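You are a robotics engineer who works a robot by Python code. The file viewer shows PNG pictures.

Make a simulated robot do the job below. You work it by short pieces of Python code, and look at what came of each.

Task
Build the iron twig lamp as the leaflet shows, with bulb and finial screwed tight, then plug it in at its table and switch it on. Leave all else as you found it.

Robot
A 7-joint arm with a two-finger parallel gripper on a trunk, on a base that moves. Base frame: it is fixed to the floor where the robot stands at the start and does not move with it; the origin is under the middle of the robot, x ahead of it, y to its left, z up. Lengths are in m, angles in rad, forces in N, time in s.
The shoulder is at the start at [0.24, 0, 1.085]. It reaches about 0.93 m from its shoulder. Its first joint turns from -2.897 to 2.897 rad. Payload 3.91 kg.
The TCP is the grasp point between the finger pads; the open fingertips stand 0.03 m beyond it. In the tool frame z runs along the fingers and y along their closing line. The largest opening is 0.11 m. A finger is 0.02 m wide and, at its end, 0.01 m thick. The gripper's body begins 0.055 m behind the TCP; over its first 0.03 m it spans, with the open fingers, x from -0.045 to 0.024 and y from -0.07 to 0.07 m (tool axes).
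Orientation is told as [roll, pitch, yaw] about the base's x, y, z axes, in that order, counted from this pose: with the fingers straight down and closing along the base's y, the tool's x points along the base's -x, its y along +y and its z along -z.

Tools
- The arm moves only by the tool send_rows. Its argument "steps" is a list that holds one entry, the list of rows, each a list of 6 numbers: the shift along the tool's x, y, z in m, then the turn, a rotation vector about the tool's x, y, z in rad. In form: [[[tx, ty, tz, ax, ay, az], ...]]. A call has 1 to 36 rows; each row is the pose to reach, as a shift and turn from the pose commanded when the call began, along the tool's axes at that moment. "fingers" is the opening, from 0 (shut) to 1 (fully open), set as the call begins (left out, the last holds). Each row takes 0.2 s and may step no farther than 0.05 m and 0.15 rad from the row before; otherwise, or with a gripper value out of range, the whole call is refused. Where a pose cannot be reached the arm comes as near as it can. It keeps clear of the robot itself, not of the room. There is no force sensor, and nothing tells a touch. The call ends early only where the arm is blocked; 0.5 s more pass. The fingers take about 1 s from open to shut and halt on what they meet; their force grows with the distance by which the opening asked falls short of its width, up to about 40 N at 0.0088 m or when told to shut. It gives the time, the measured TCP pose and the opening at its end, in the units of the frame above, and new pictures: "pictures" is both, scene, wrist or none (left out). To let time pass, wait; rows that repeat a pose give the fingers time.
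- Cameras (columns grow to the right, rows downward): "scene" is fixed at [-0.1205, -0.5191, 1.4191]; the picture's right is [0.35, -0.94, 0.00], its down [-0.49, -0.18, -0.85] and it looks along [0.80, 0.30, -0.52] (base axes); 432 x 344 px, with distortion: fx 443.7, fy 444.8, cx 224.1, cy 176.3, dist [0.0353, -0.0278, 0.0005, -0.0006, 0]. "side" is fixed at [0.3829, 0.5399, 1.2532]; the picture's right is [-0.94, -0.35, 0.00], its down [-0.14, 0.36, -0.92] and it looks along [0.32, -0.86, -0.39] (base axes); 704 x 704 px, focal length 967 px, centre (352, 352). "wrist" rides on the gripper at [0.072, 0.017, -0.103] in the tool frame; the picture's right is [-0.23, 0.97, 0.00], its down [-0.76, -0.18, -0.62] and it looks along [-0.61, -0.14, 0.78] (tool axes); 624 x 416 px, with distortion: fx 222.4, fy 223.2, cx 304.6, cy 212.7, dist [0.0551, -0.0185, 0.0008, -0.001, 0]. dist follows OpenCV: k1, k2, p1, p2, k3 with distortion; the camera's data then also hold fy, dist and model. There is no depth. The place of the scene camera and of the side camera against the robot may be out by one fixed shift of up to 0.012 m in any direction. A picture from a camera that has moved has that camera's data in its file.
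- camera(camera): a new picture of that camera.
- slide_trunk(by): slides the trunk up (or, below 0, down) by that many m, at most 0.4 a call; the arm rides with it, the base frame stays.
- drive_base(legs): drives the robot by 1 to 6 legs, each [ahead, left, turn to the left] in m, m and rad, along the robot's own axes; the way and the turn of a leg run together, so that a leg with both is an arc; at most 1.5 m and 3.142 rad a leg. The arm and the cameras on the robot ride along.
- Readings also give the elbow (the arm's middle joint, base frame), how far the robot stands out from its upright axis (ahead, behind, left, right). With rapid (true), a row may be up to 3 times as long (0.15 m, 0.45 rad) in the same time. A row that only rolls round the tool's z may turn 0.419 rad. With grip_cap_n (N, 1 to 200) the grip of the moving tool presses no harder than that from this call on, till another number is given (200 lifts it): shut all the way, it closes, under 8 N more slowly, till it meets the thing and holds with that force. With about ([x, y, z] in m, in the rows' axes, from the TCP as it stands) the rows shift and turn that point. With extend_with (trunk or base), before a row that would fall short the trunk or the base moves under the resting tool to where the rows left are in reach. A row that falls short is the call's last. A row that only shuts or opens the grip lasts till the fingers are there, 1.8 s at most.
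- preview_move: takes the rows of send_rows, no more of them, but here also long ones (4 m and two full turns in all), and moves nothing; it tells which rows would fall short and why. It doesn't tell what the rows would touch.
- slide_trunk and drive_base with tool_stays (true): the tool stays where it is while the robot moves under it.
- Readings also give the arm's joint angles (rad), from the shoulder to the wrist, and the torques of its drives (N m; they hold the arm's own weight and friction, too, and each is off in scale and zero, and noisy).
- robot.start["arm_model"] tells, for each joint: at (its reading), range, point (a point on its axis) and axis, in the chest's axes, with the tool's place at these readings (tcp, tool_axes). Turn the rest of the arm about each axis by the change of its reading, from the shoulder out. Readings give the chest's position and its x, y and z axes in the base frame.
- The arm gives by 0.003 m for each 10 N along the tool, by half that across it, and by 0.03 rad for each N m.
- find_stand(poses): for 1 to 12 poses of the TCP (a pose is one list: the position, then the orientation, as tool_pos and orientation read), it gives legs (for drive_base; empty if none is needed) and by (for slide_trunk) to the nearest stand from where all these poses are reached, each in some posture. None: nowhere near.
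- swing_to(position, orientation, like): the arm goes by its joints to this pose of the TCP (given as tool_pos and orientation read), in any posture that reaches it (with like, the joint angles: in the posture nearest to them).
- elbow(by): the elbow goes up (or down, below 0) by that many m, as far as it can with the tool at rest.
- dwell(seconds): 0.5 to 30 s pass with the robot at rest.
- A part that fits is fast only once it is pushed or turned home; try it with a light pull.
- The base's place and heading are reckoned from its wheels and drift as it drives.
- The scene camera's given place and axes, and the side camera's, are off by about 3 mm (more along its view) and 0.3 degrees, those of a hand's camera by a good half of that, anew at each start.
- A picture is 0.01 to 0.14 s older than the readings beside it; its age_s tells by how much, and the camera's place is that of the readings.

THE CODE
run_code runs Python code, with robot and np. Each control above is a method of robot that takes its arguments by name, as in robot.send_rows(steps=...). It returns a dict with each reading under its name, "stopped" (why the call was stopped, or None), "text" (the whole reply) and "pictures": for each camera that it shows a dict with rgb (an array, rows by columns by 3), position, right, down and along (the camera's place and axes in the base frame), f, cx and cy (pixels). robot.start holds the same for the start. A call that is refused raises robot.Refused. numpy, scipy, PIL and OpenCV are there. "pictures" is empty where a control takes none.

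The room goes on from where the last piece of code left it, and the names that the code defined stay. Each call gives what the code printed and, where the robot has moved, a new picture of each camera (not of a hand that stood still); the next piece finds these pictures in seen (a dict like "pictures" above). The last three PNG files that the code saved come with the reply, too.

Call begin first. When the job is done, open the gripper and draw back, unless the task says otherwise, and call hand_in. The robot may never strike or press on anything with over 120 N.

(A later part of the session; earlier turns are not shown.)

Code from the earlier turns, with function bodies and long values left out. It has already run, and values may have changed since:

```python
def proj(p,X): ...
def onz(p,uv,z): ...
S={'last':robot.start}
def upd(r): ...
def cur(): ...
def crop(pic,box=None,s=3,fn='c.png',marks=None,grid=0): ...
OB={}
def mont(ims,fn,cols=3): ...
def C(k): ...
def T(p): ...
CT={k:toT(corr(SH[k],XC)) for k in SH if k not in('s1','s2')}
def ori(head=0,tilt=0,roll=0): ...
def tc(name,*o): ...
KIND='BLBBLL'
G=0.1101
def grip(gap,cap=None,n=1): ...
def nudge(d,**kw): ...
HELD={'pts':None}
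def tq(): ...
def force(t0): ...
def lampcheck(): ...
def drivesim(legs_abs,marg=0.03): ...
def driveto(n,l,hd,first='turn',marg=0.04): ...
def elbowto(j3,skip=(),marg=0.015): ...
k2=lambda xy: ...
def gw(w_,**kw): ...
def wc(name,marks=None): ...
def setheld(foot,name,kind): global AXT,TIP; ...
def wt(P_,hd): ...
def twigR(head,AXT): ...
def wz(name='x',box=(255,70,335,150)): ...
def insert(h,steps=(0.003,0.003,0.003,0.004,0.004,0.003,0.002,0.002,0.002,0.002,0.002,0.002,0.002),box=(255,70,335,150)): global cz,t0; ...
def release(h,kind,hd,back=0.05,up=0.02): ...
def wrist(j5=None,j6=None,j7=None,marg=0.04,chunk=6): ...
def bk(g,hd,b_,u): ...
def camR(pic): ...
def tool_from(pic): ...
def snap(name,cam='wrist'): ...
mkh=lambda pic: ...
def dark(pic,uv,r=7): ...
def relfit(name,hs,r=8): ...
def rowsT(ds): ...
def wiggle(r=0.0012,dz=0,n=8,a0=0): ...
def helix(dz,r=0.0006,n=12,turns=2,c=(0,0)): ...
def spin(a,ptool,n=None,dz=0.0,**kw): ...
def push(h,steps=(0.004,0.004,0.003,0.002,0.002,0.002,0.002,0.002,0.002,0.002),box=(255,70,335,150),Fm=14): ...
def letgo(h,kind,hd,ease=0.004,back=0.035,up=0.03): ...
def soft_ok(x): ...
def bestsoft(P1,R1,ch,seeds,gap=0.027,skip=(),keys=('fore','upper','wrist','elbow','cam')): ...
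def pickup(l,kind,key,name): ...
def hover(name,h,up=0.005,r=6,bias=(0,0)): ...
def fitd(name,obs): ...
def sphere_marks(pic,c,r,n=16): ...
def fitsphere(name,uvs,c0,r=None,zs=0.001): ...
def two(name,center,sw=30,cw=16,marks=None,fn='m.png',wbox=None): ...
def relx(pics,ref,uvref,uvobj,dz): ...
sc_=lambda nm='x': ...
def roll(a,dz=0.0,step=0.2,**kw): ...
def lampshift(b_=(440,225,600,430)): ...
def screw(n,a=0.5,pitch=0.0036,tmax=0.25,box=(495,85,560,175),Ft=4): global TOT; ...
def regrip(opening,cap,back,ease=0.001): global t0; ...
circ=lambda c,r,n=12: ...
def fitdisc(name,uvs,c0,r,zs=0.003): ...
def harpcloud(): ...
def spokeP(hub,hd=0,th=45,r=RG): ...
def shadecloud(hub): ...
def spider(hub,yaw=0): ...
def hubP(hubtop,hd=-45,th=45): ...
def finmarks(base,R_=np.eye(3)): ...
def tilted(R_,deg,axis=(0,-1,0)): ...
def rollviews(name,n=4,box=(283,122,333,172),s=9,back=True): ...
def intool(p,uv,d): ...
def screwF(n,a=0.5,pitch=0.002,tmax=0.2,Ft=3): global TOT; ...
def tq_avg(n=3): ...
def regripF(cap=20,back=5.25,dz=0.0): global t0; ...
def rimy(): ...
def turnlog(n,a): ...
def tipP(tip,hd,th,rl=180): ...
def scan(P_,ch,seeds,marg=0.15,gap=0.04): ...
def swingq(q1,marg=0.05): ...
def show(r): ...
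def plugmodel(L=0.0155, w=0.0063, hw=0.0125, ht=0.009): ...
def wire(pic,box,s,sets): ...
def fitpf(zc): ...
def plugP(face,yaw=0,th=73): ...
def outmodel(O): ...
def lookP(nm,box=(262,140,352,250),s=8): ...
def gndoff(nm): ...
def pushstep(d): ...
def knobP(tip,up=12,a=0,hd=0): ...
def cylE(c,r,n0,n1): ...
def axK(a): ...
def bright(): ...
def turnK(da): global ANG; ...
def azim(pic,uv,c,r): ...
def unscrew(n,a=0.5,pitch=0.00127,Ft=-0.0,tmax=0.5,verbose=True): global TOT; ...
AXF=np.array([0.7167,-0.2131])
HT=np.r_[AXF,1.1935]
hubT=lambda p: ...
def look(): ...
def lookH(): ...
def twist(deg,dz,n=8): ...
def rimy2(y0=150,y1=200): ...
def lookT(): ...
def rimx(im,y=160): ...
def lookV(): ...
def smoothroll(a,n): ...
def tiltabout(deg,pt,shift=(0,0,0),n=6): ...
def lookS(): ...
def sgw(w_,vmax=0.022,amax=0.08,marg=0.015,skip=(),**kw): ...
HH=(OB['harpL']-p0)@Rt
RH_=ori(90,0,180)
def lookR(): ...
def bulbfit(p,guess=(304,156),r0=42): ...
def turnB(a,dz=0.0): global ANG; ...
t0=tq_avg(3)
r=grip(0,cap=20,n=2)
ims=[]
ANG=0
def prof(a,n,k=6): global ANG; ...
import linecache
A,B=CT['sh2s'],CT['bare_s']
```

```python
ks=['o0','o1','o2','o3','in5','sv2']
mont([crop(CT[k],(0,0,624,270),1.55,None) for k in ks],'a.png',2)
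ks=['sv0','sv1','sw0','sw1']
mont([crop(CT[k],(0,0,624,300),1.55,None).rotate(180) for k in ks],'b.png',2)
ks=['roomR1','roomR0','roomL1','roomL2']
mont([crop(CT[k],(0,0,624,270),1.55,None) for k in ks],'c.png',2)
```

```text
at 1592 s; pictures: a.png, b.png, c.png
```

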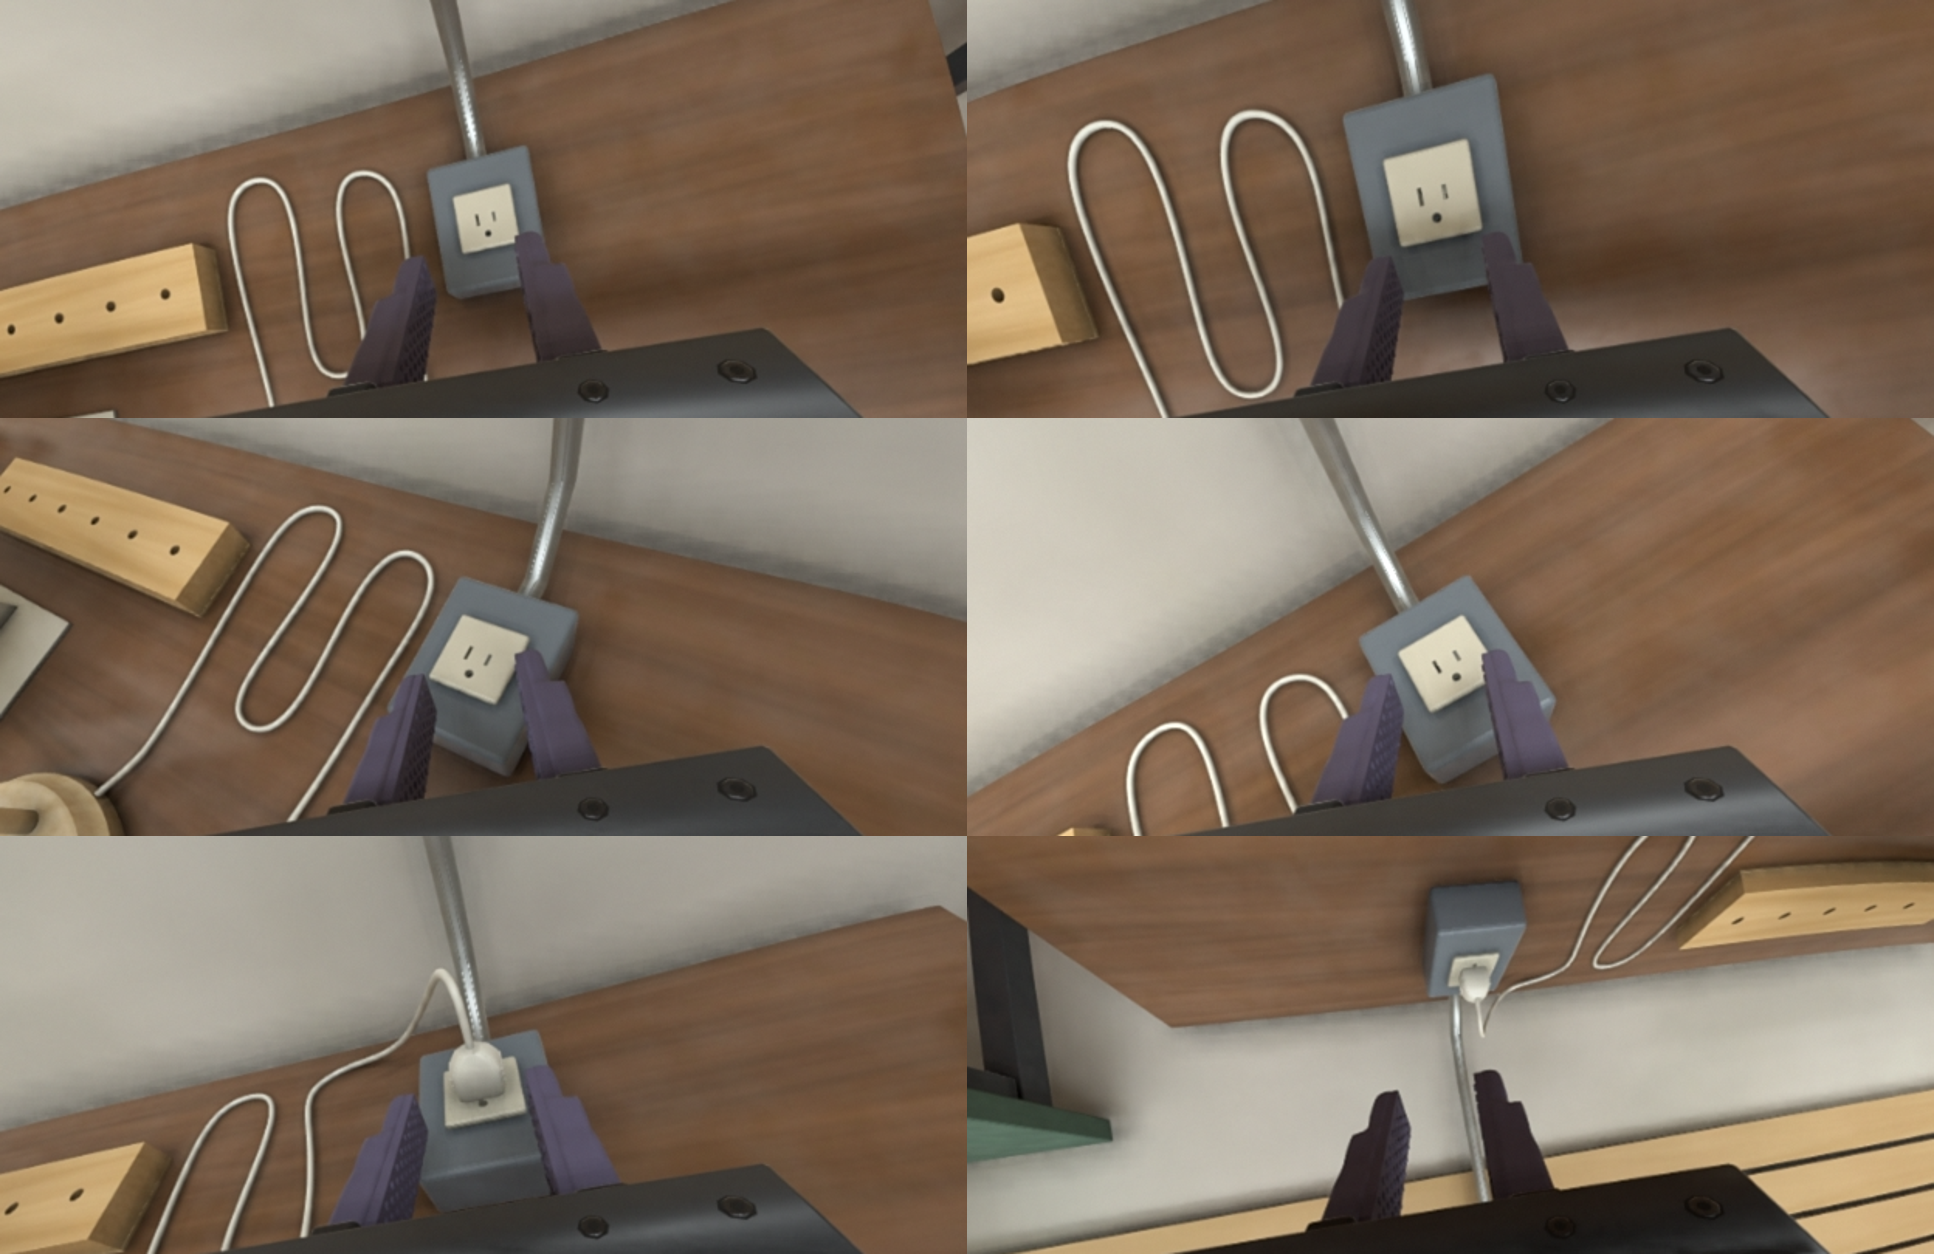

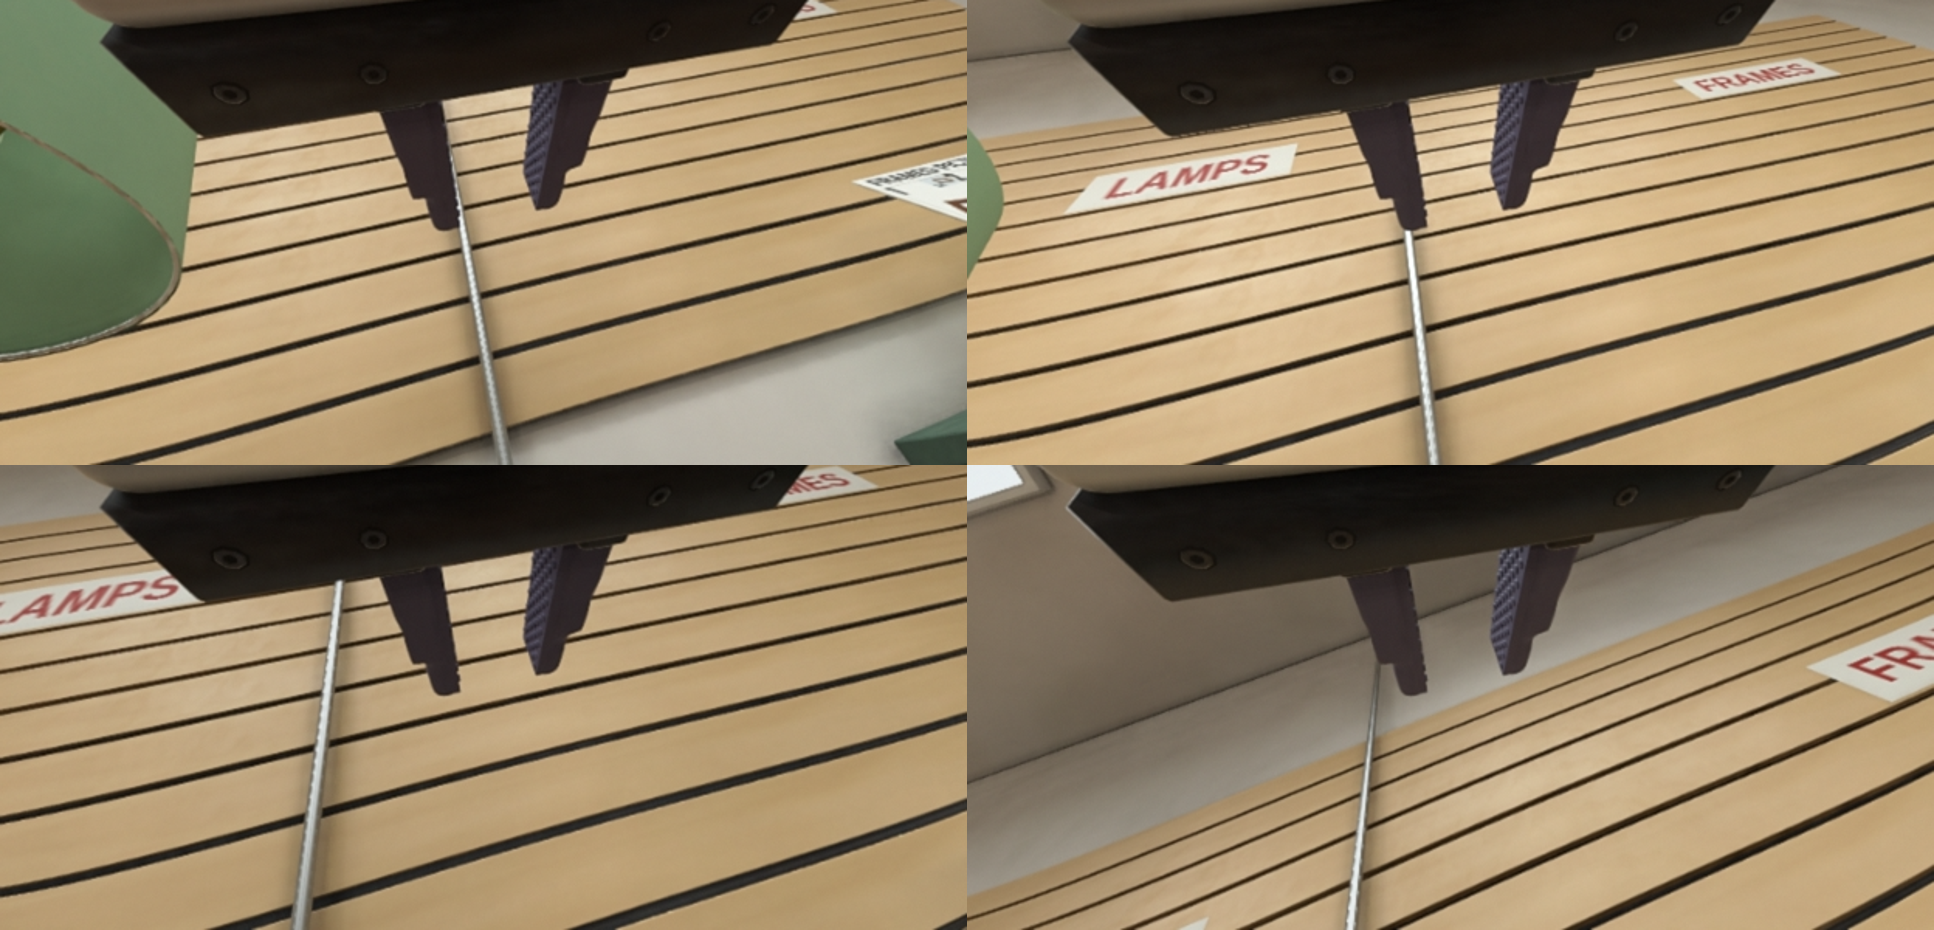

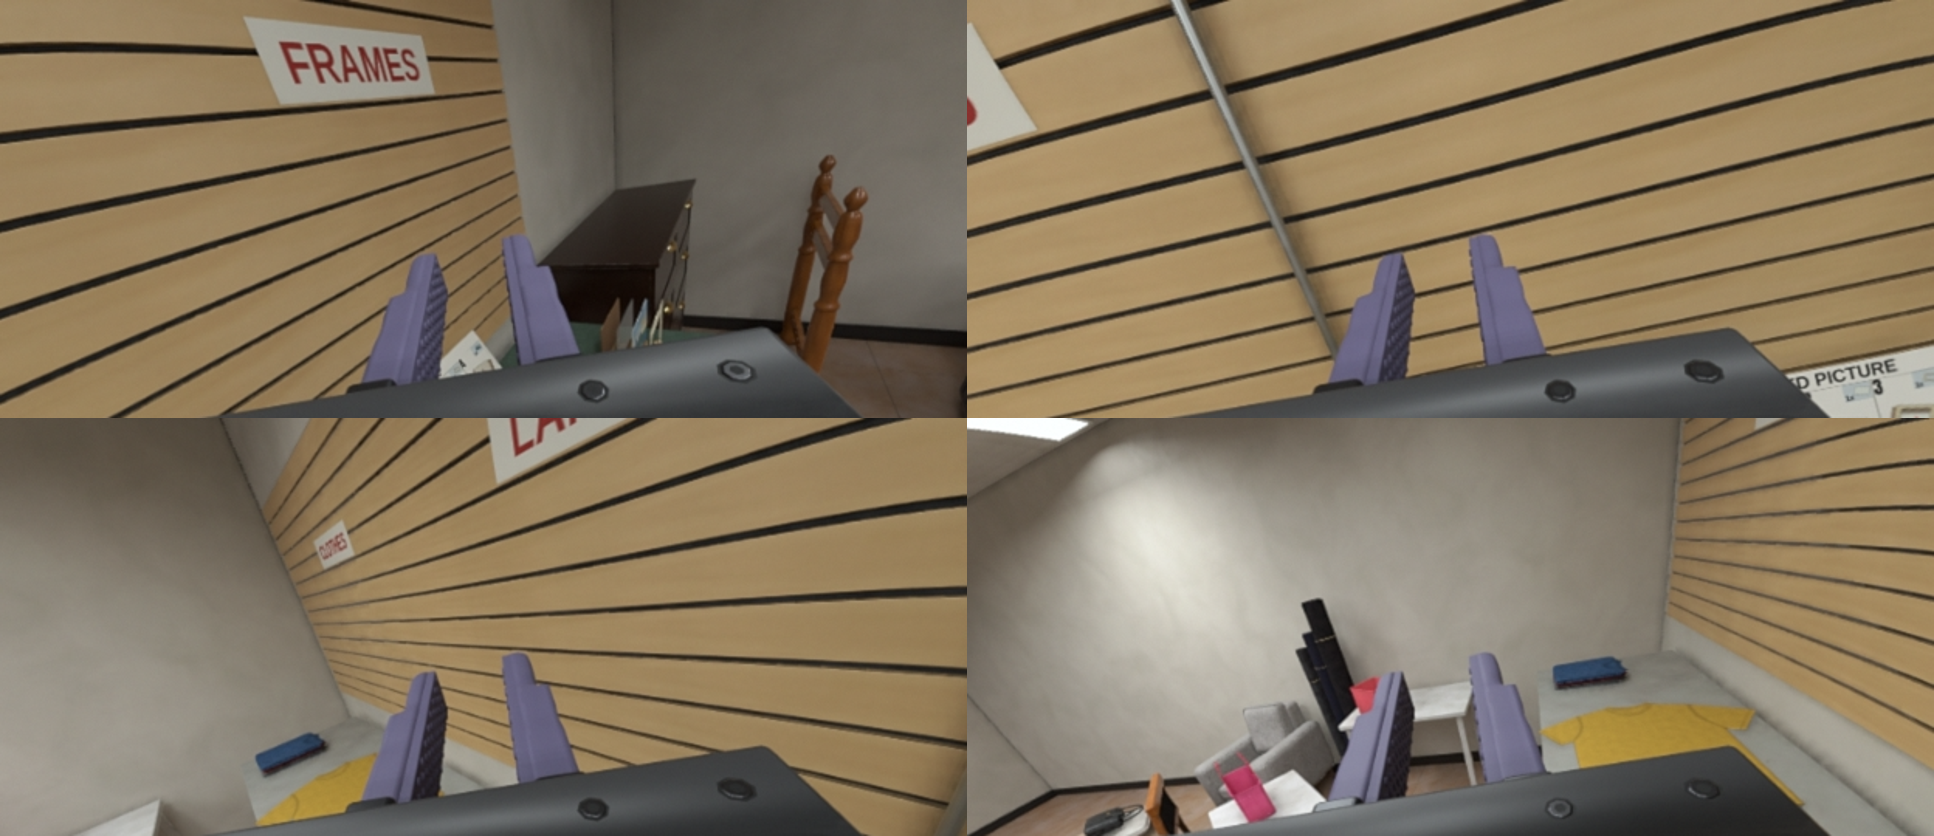

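```python
roll(-0.018);r=grip(0.075,n=2);r=nudge([0,0,0.045],step=0.015)
for k in range(4):
    if k: roll(np.pi/2 if k<3 else -3*np.pi/2,step=0.3)
    p=snap('tw%d'%k);print(S['last']['joint angles'][6])
roll(np.pi/2,step=0.3)
a=snap('tws','side');c=snap('twc','scene')
print(np.round(HT,4) if np.ndim(HT)==2 else HT,KIND)
for k in('L3','T0','T1','T2','T4','T5'): print(k,np.round(OB[k].mean(0),3),OB[k][:,2].max().round(3))
mont([crop(a,(435,200,605,330),6.5,None,None,10),crop(c,(282,170,392,260),7.5,None,None,10)],'a.png',2)
mont([crop(CT['tw%d'%k],(215,10,395,150),5,None,None,10) for k in range(4)],'b.png',2)
```

```text
-0.349
1.216
2.782
-1.89
[ 0.7167 -0.2131  1.1935] BLBBLL
L3 [ 0.652 -0.211  0.885] 0.956
T0 [ 0.78  -0.212  0.885] 0.946
T1 [ 0.748 -0.156  0.885] 0.956
T2 [ 0.685 -0.156  0.885] 0.946
T4 [ 0.684 -0.267  0.885] 0.946
T5 [ 0.748 -0.267  0.885] 0.957
at 1604 s; pictures: scene, wrist, side, b.png
```

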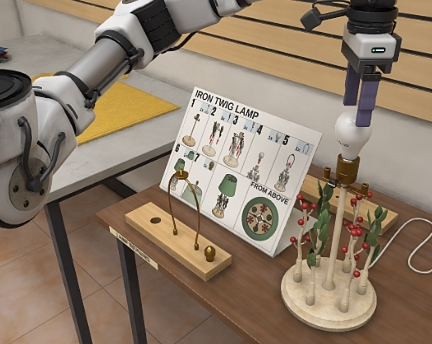

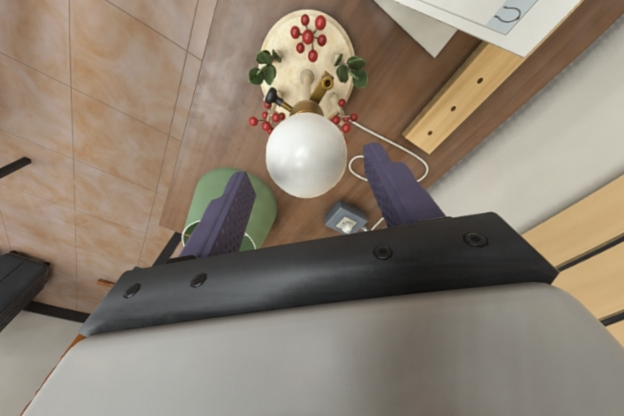

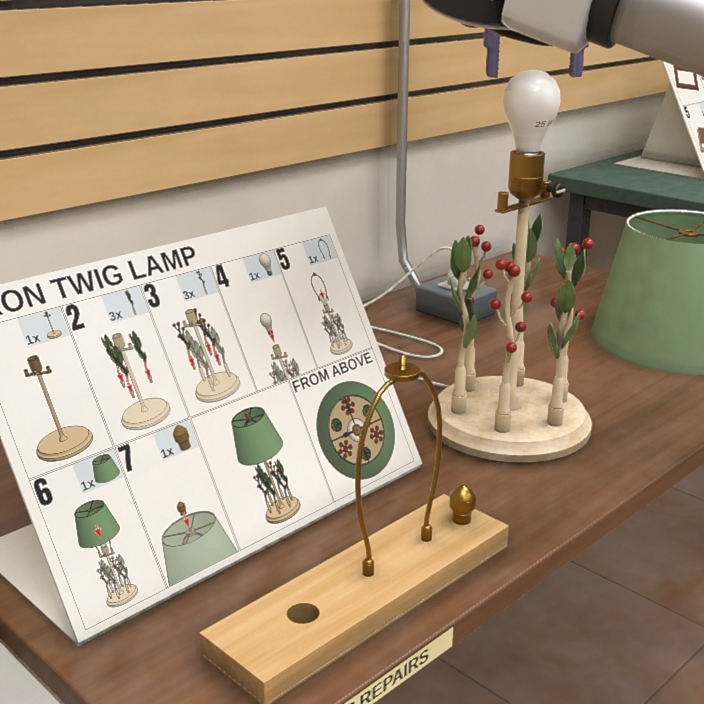

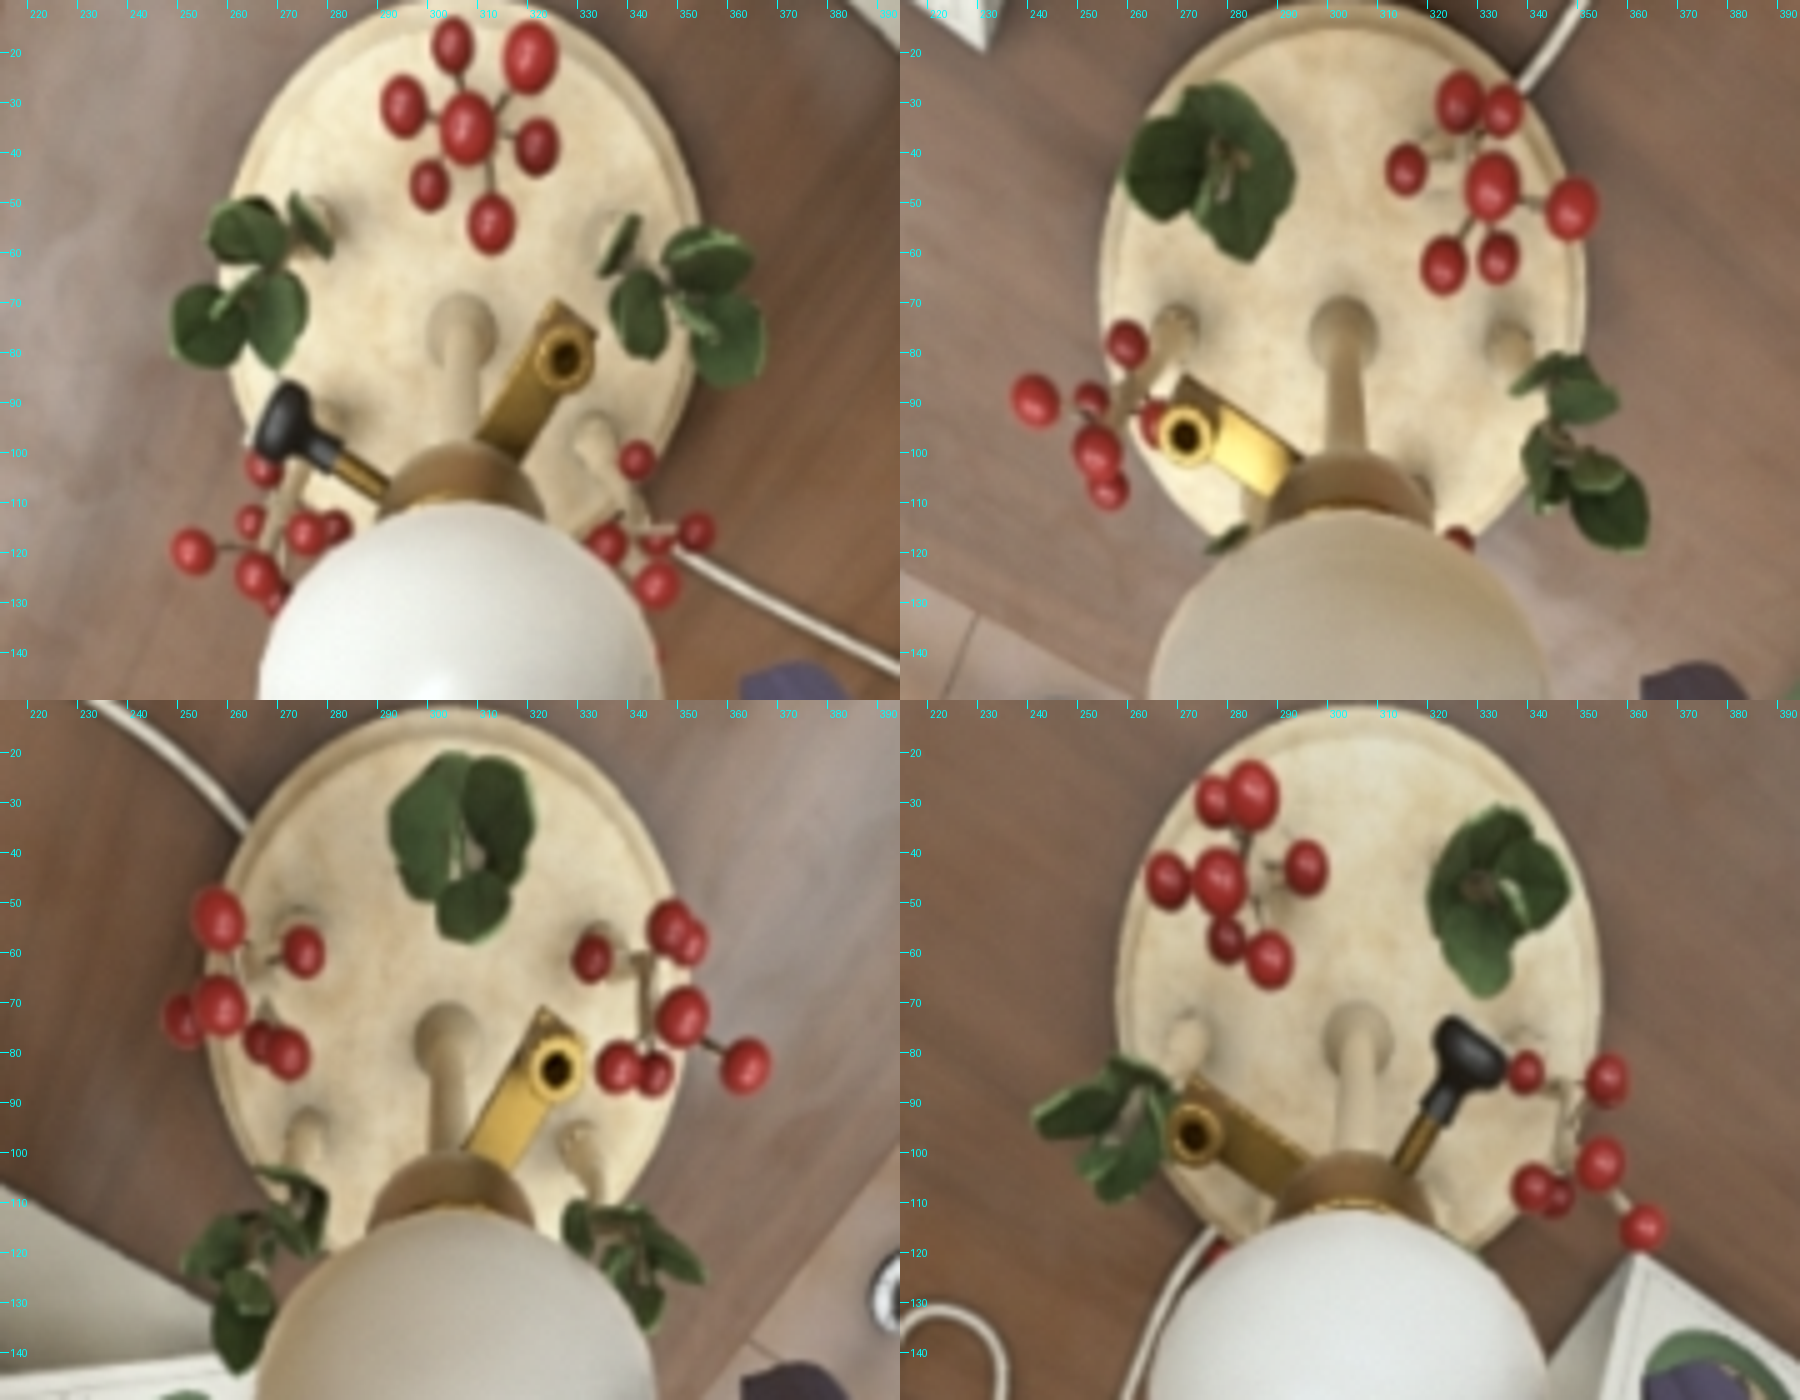

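```python
B2=tc('B2',('tw0',(307.8,35.2)),('tw3',(355,102)))
B0=tc('B0',('tw1',(333,47)),('tw2',(258.5,72)),('tw0',(346,126.5)))
B4=tc('B4',('tw1',(254,100)),('tw2',(351.5,73)),('tw3',(278.5,46)),('tw0',(265.5,124.5)))
a=CT['tws'];c=CT['twc'];M_=np.array([B0,B2,B4])
crop(a,(435,200,605,330),10,'a.png',proj(a,M_),5);crop(c,(282,170,392,260),14,'b.png',proj(c,M_),5);
```

```text
B2 [ 0.6846 -0.1575  0.9372] [-0.6 -0.7] [-0.5  0.5]
B0 [ 0.7798 -0.2128  0.9405] [ 0.3 -0.5] [-0.3  0.4] [-0.6  0. ]
B4 [ 0.6917 -0.2335  1.0158] [55.1 49.3] [-16.3  42.9] [21. 38.] [ 9.7 -1.1]
at 1604 s; pictures: a.png, b.png
```

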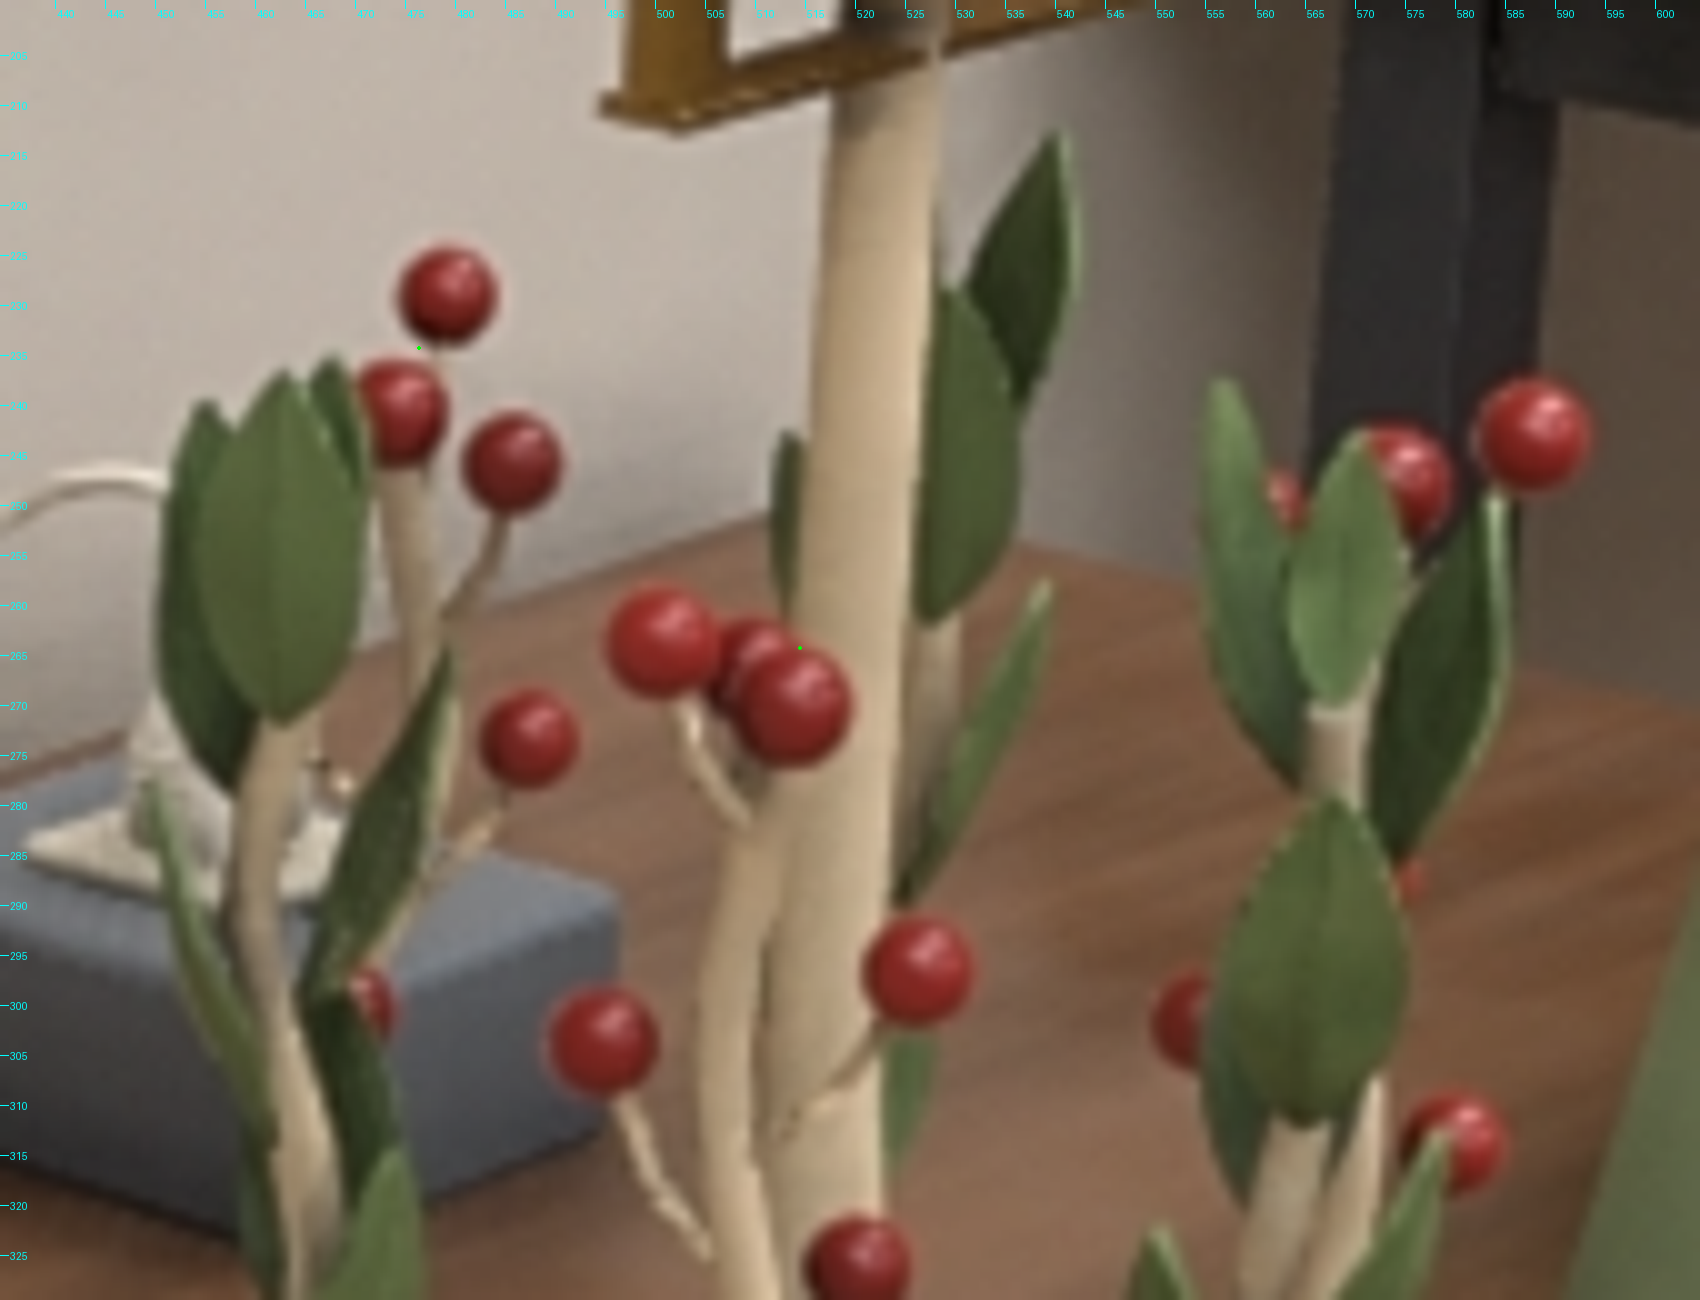

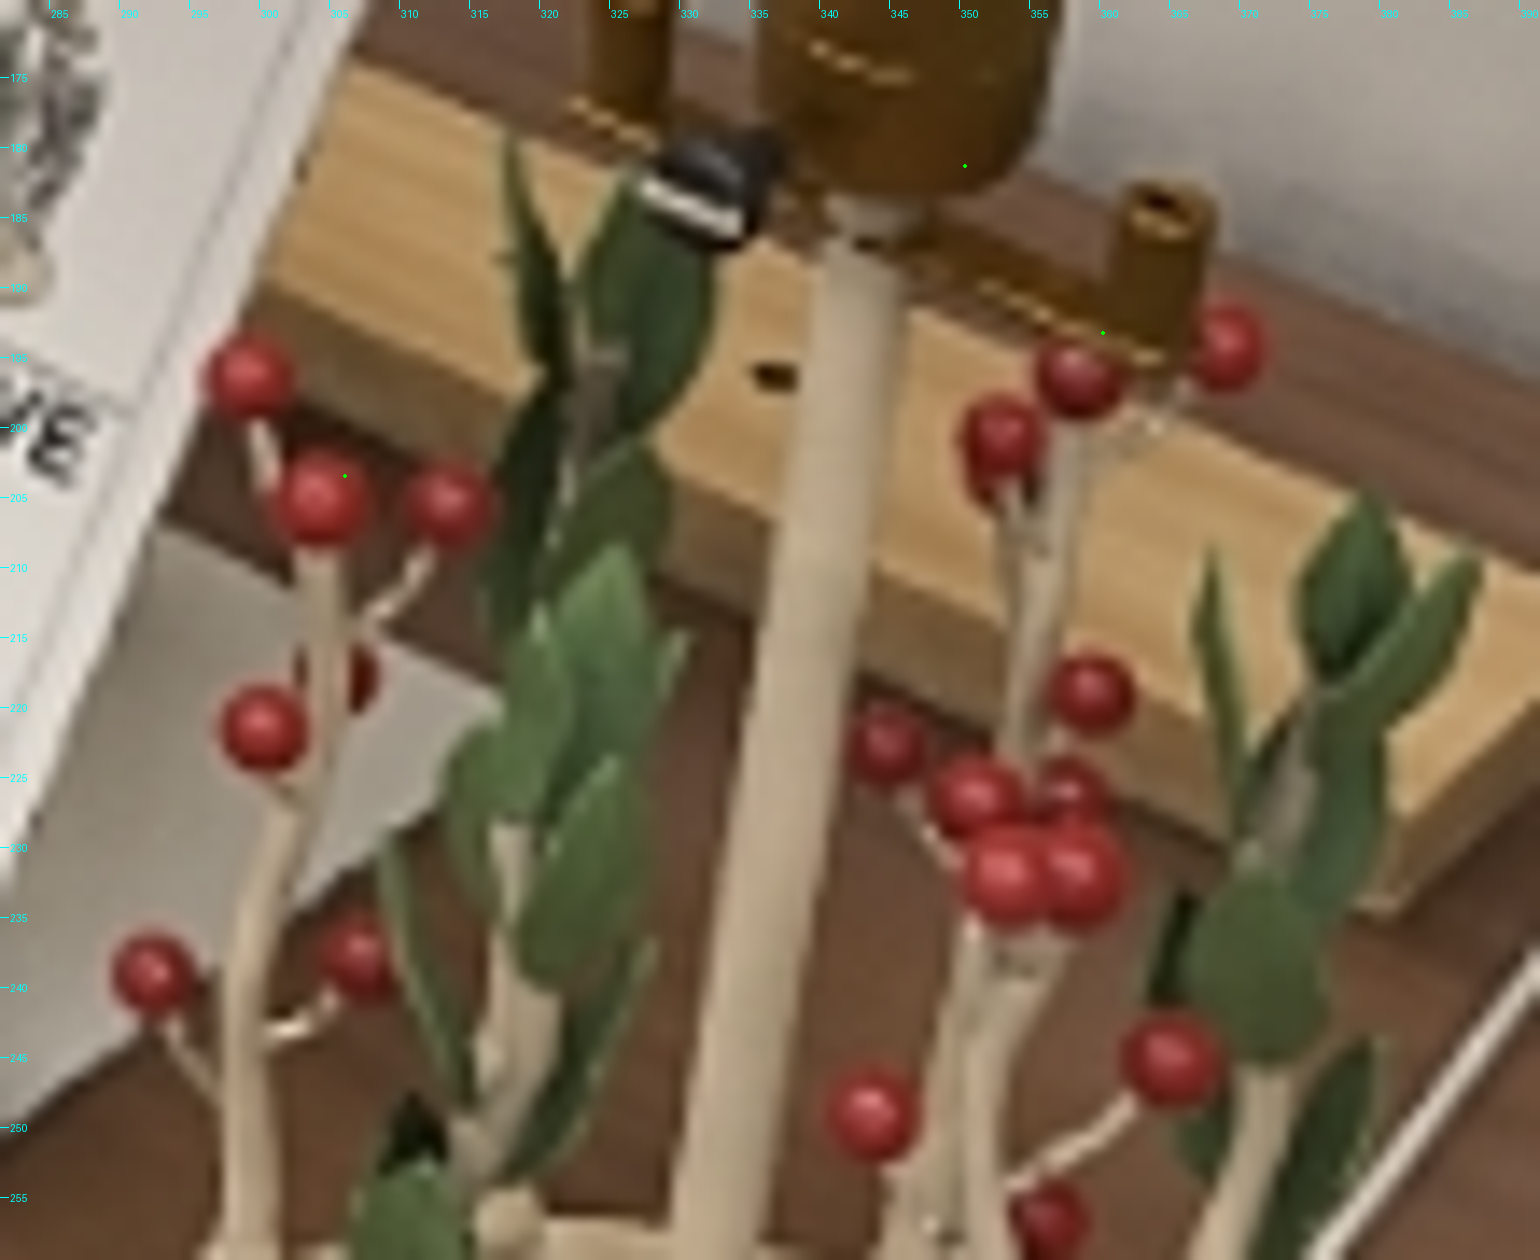

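```python
B4=tc('B4',('tw2',(351.5,73)),('tw3',(278.5,46)),('tw0',(265.5,124.5)))
r=gw((np.r_[AXF,1.19],RH_),marg=0.01,fingers=0.042/G)
for w_ in[(np.array([0.62,-0.05,1.19]),RH_),(np.array([0.602,0.104,1.12]),RH_),(np.array([0.603,0.104,0.975]),RH_)]: r=gw(w_,marg=0.012)
p=snap('hq0');pt,Rt=p['toolT'];ax=np.r_[pt[:2]+Rt[:2,2]*0.048,0.9265];print(pt)
crop(p,(255,100,355,200),9,'m.png',proj(p,np.vstack([circ(ax,0.015,16),[ax+[0,0,0.013]]])),10);
```

```text
B4 [ 0.684  -0.2685  0.9378] [-1.   0.7] [-0.7 -0.8] [-0.3  0. ]
[ 0.718 -0.213  1.19 ] [-0.412, 1.876, 1.248, 1.459, -1.848, -1.913, 0.424] {}
[ 0.62  -0.053  1.189] [-0.991, 1.901, 1.108, 1.927, -2.059, -1.854, 0.482] {}
[0.601 0.104 1.122] [-1.4, 1.808, 1.216, 2.033, -1.95, -1.772, 0.855] {}
[0.602 0.108 0.973] [-1.415, 1.627, 1.513, 2.152, -1.651, -1.592, 0.82] {'finger': (0.018, 'harpR')}
[0.6025 0.1067 0.973 ]
at 1611 s; pictures: scene, wrist, side, m.png
```

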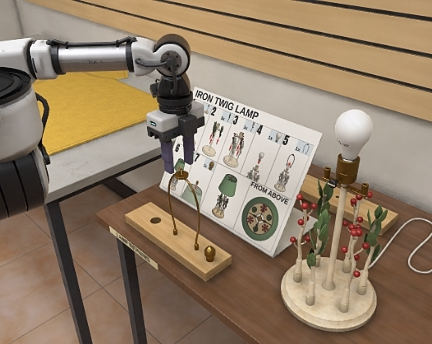

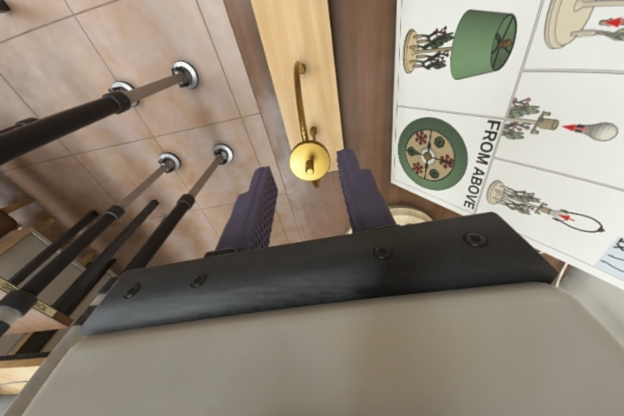

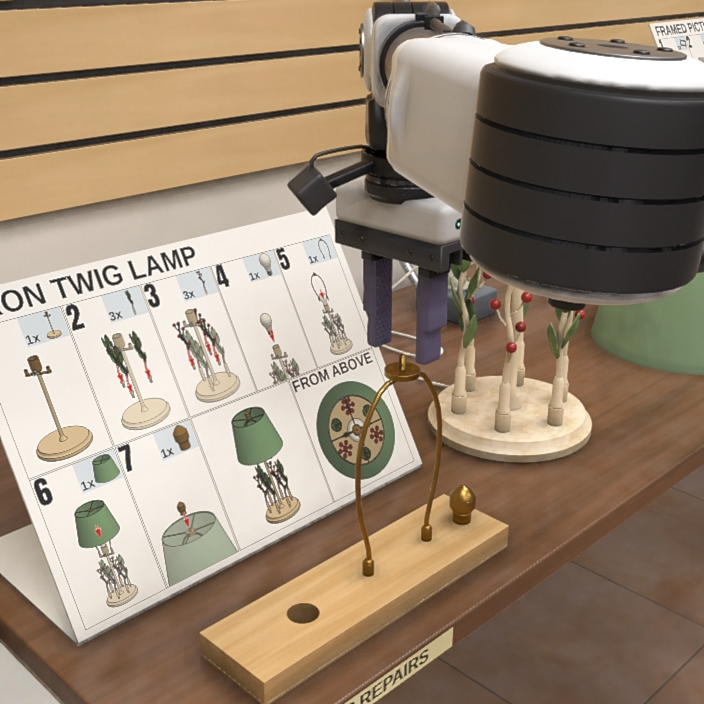

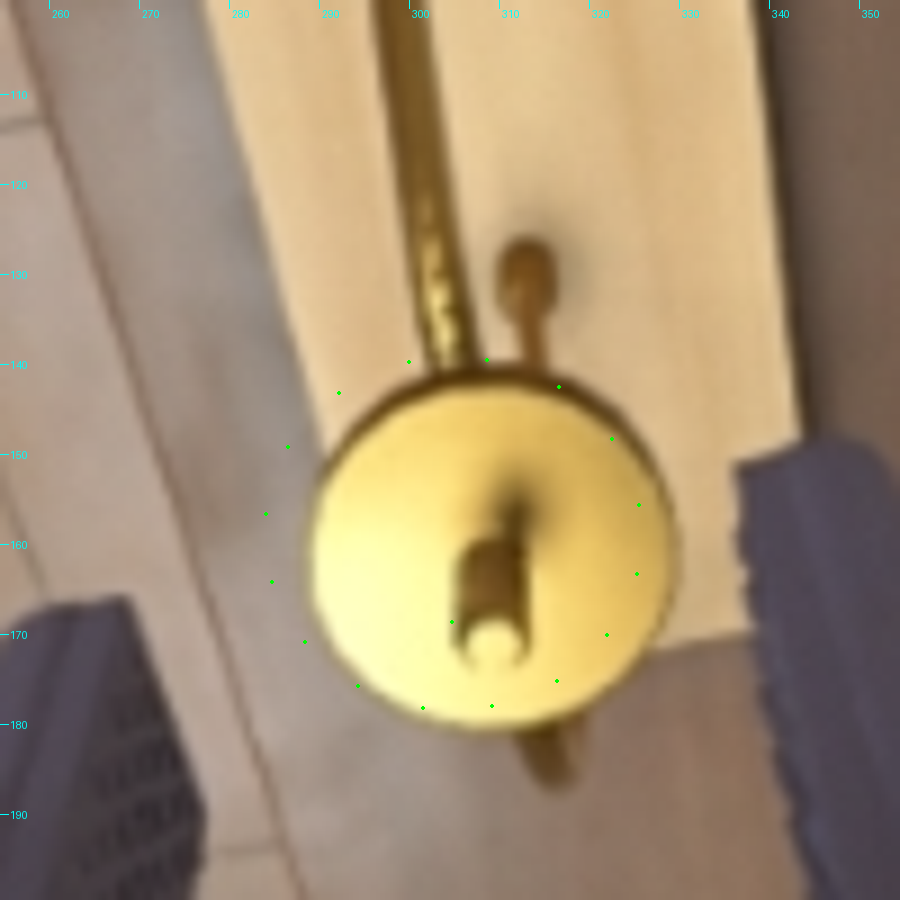

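```python
X=onz(p,np.array([309.5,171.2]),0.9395);d=X-(ax+[0,0,0.013]);print(d)
r=nudge([d[0],d[1],-0.015]);r=nudge([0,0,-0.0245],step=0.01);t0=tq_avg(2)
r=grip(0,cap=5,n=2);r=grip(0,cap=25,n=2);print(r['finger_gap'],force(t0),np.round(T(r['tool_pos']),4))
OB.pop('harpR');HELD['pts']=HH[HH[:,2]>0.035]
r=nudge([0,0,0.03],step=0.004);print(force(t0)[0])
RS_=ori(89.3,0,180)
for i,w_ in enumerate([(np.array([0.602,0.104,1.15]),RH_),(np.array([0.60,-0.05,1.225]),RH_),(np.r_[AXF[0]-0.10,AXF[1],1.225],RH_),(np.r_[AXF+[0.0005,0],1.223],RH_)]): r=sgw(w_,vmax=0.015 if i==3 else 0.03,marg=0.008)
a=snap('hz_s','side');s_=snap('hz_c','scene');p=snap('hz_w');print(p['toolT'][0])
mont([crop(a,(485,140,585,220),8,None,None,10),crop(s_,(315,150,385,205),11,None,None,10)],'m.png',2)
```

```text
[ 0.0027 -0.0026  0.    ]
0.0288 (array([ 0.2,  0.1, -0.4]), array([-0.03,  0.02,  0.  ])) [0.6044 0.1044 0.9343]
[ 0.2 -0.6 -1.5]
[0.6   0.106 1.151] [-1.398, 1.861, 1.154, 1.976, -2.016, -1.812, 0.871] 0.0288
[ 0.6   -0.052  1.225] [-1.058, 2.044, 1.072, 1.897, -2.197, -1.829, 0.52] 0.0288
[ 0.616 -0.212  1.224] [-0.569, 2.065, 1.192, 1.721, -2.133, -1.826, 0.246] 0.0288
[ 0.717 -0.215  1.221] [-0.41, 2.026, 1.325, 1.365, -1.99, -1.881, 0.49] 0.0288
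[ 0.7165 -0.2147  1.2216]
at 1628 s; pictures: scene, wrist, side, m.png
```

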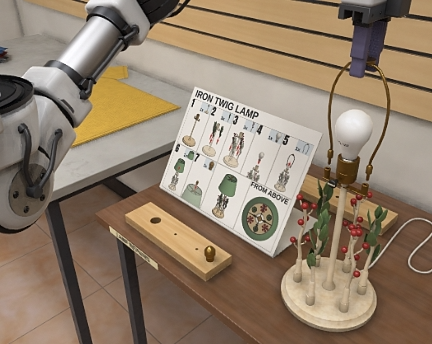

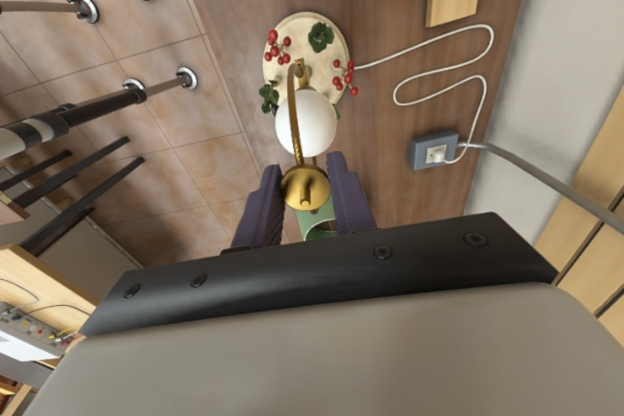

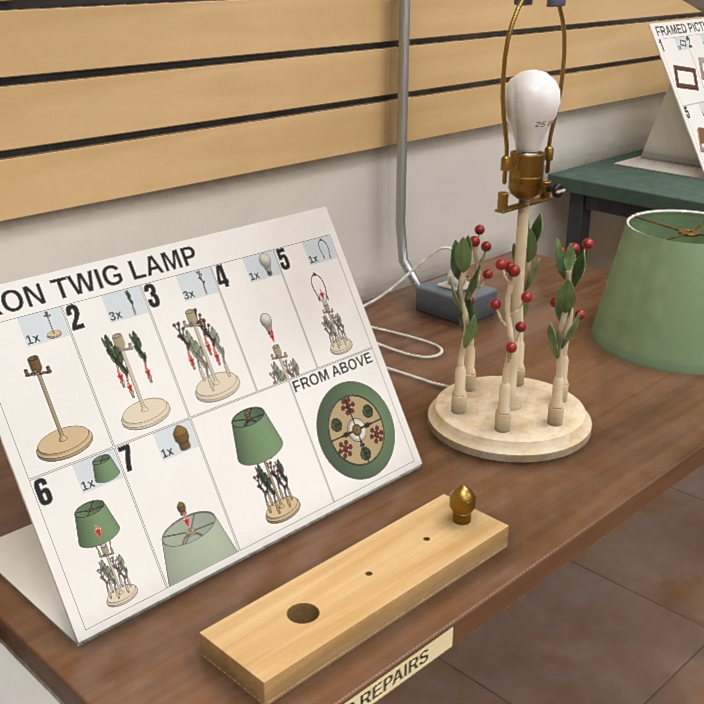

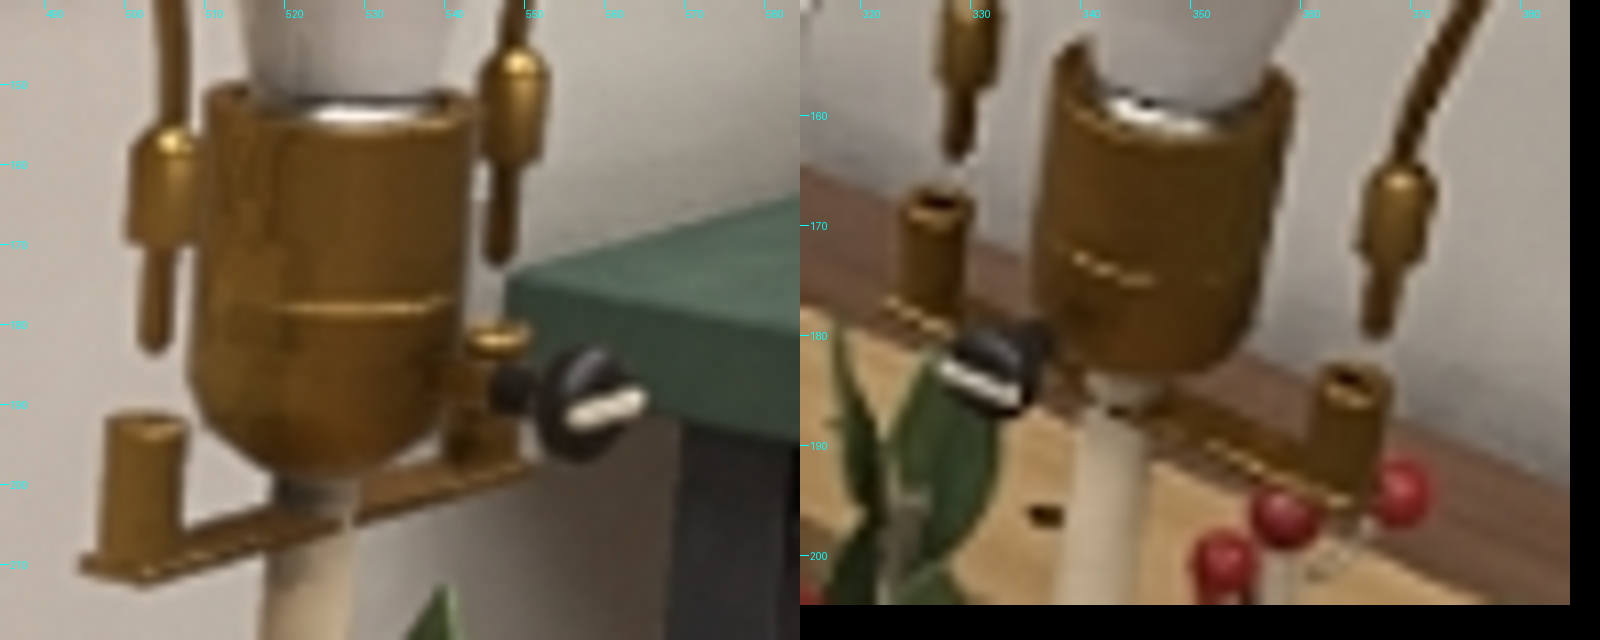

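```python
hA=tc('cupA',('hz_s',np.array([502.8,192.2])),('hz_c',np.array([327.0,168.0])))
hB=tc('cupB',('hz_s',np.array([546.6,181.2])),('hz_c',np.array([364.6,184.0])))
pA=tc('pinA',('hz_s',np.array([503.7,181.8])),('hz_c',np.array([328.8,163.0])))
pB=tc('pinB',('hz_s',np.array([546.9,170.8])),('hz_c',np.array([367.0,179.2])))
dA,dB=hA-pA,hB-pB;print(np.round(dA*1000,1),np.round(dB*1000,1))
d=(dA+dB)/2;yaw=-(dA[0]-dB[0])/np.linalg.norm(hA-hB);print(np.degrees(yaw))
r=nudge([d[0],d[1],-0.006]);roll(-yaw)
def lookZ():
    a=snap('hz_s','side');s_=snap('hz_c','scene');print(np.round(T(cur()[0]),4),force(t0)[0])
    ims.extend([crop(a,(490,160,560,205),7,None,None,10),crop(s_,(320,155,375,192),8.5,None,None,5)])
t0=tq_avg(3);ims=[];lookZ();mont(ims,'m.png',2)
```

```text
cupA [ 0.7163 -0.1724  1.0061] [0.  0.1] [ 0.  -0.1]
cupB [ 0.714  -0.2483  1.0069] [-0.1 -0.1] [-0.   0.1]
pinA [ 0.7172 -0.1741  1.0168] [0.1 0.1] [ 0.  -0.1]
pinB [ 0.7155 -0.2502  1.0173] [0.2 0.4] [ 0.1 -0.3]
[ -0.9   1.7 -10.6] [ -1.6   1.9 -10.4]
-0.4867338246203493
[ 0.7176 -0.2135  1.2146] [ 0.  -0.1  0.2]
at 1631 s; pictures: scene, wrist, side, m.png
```

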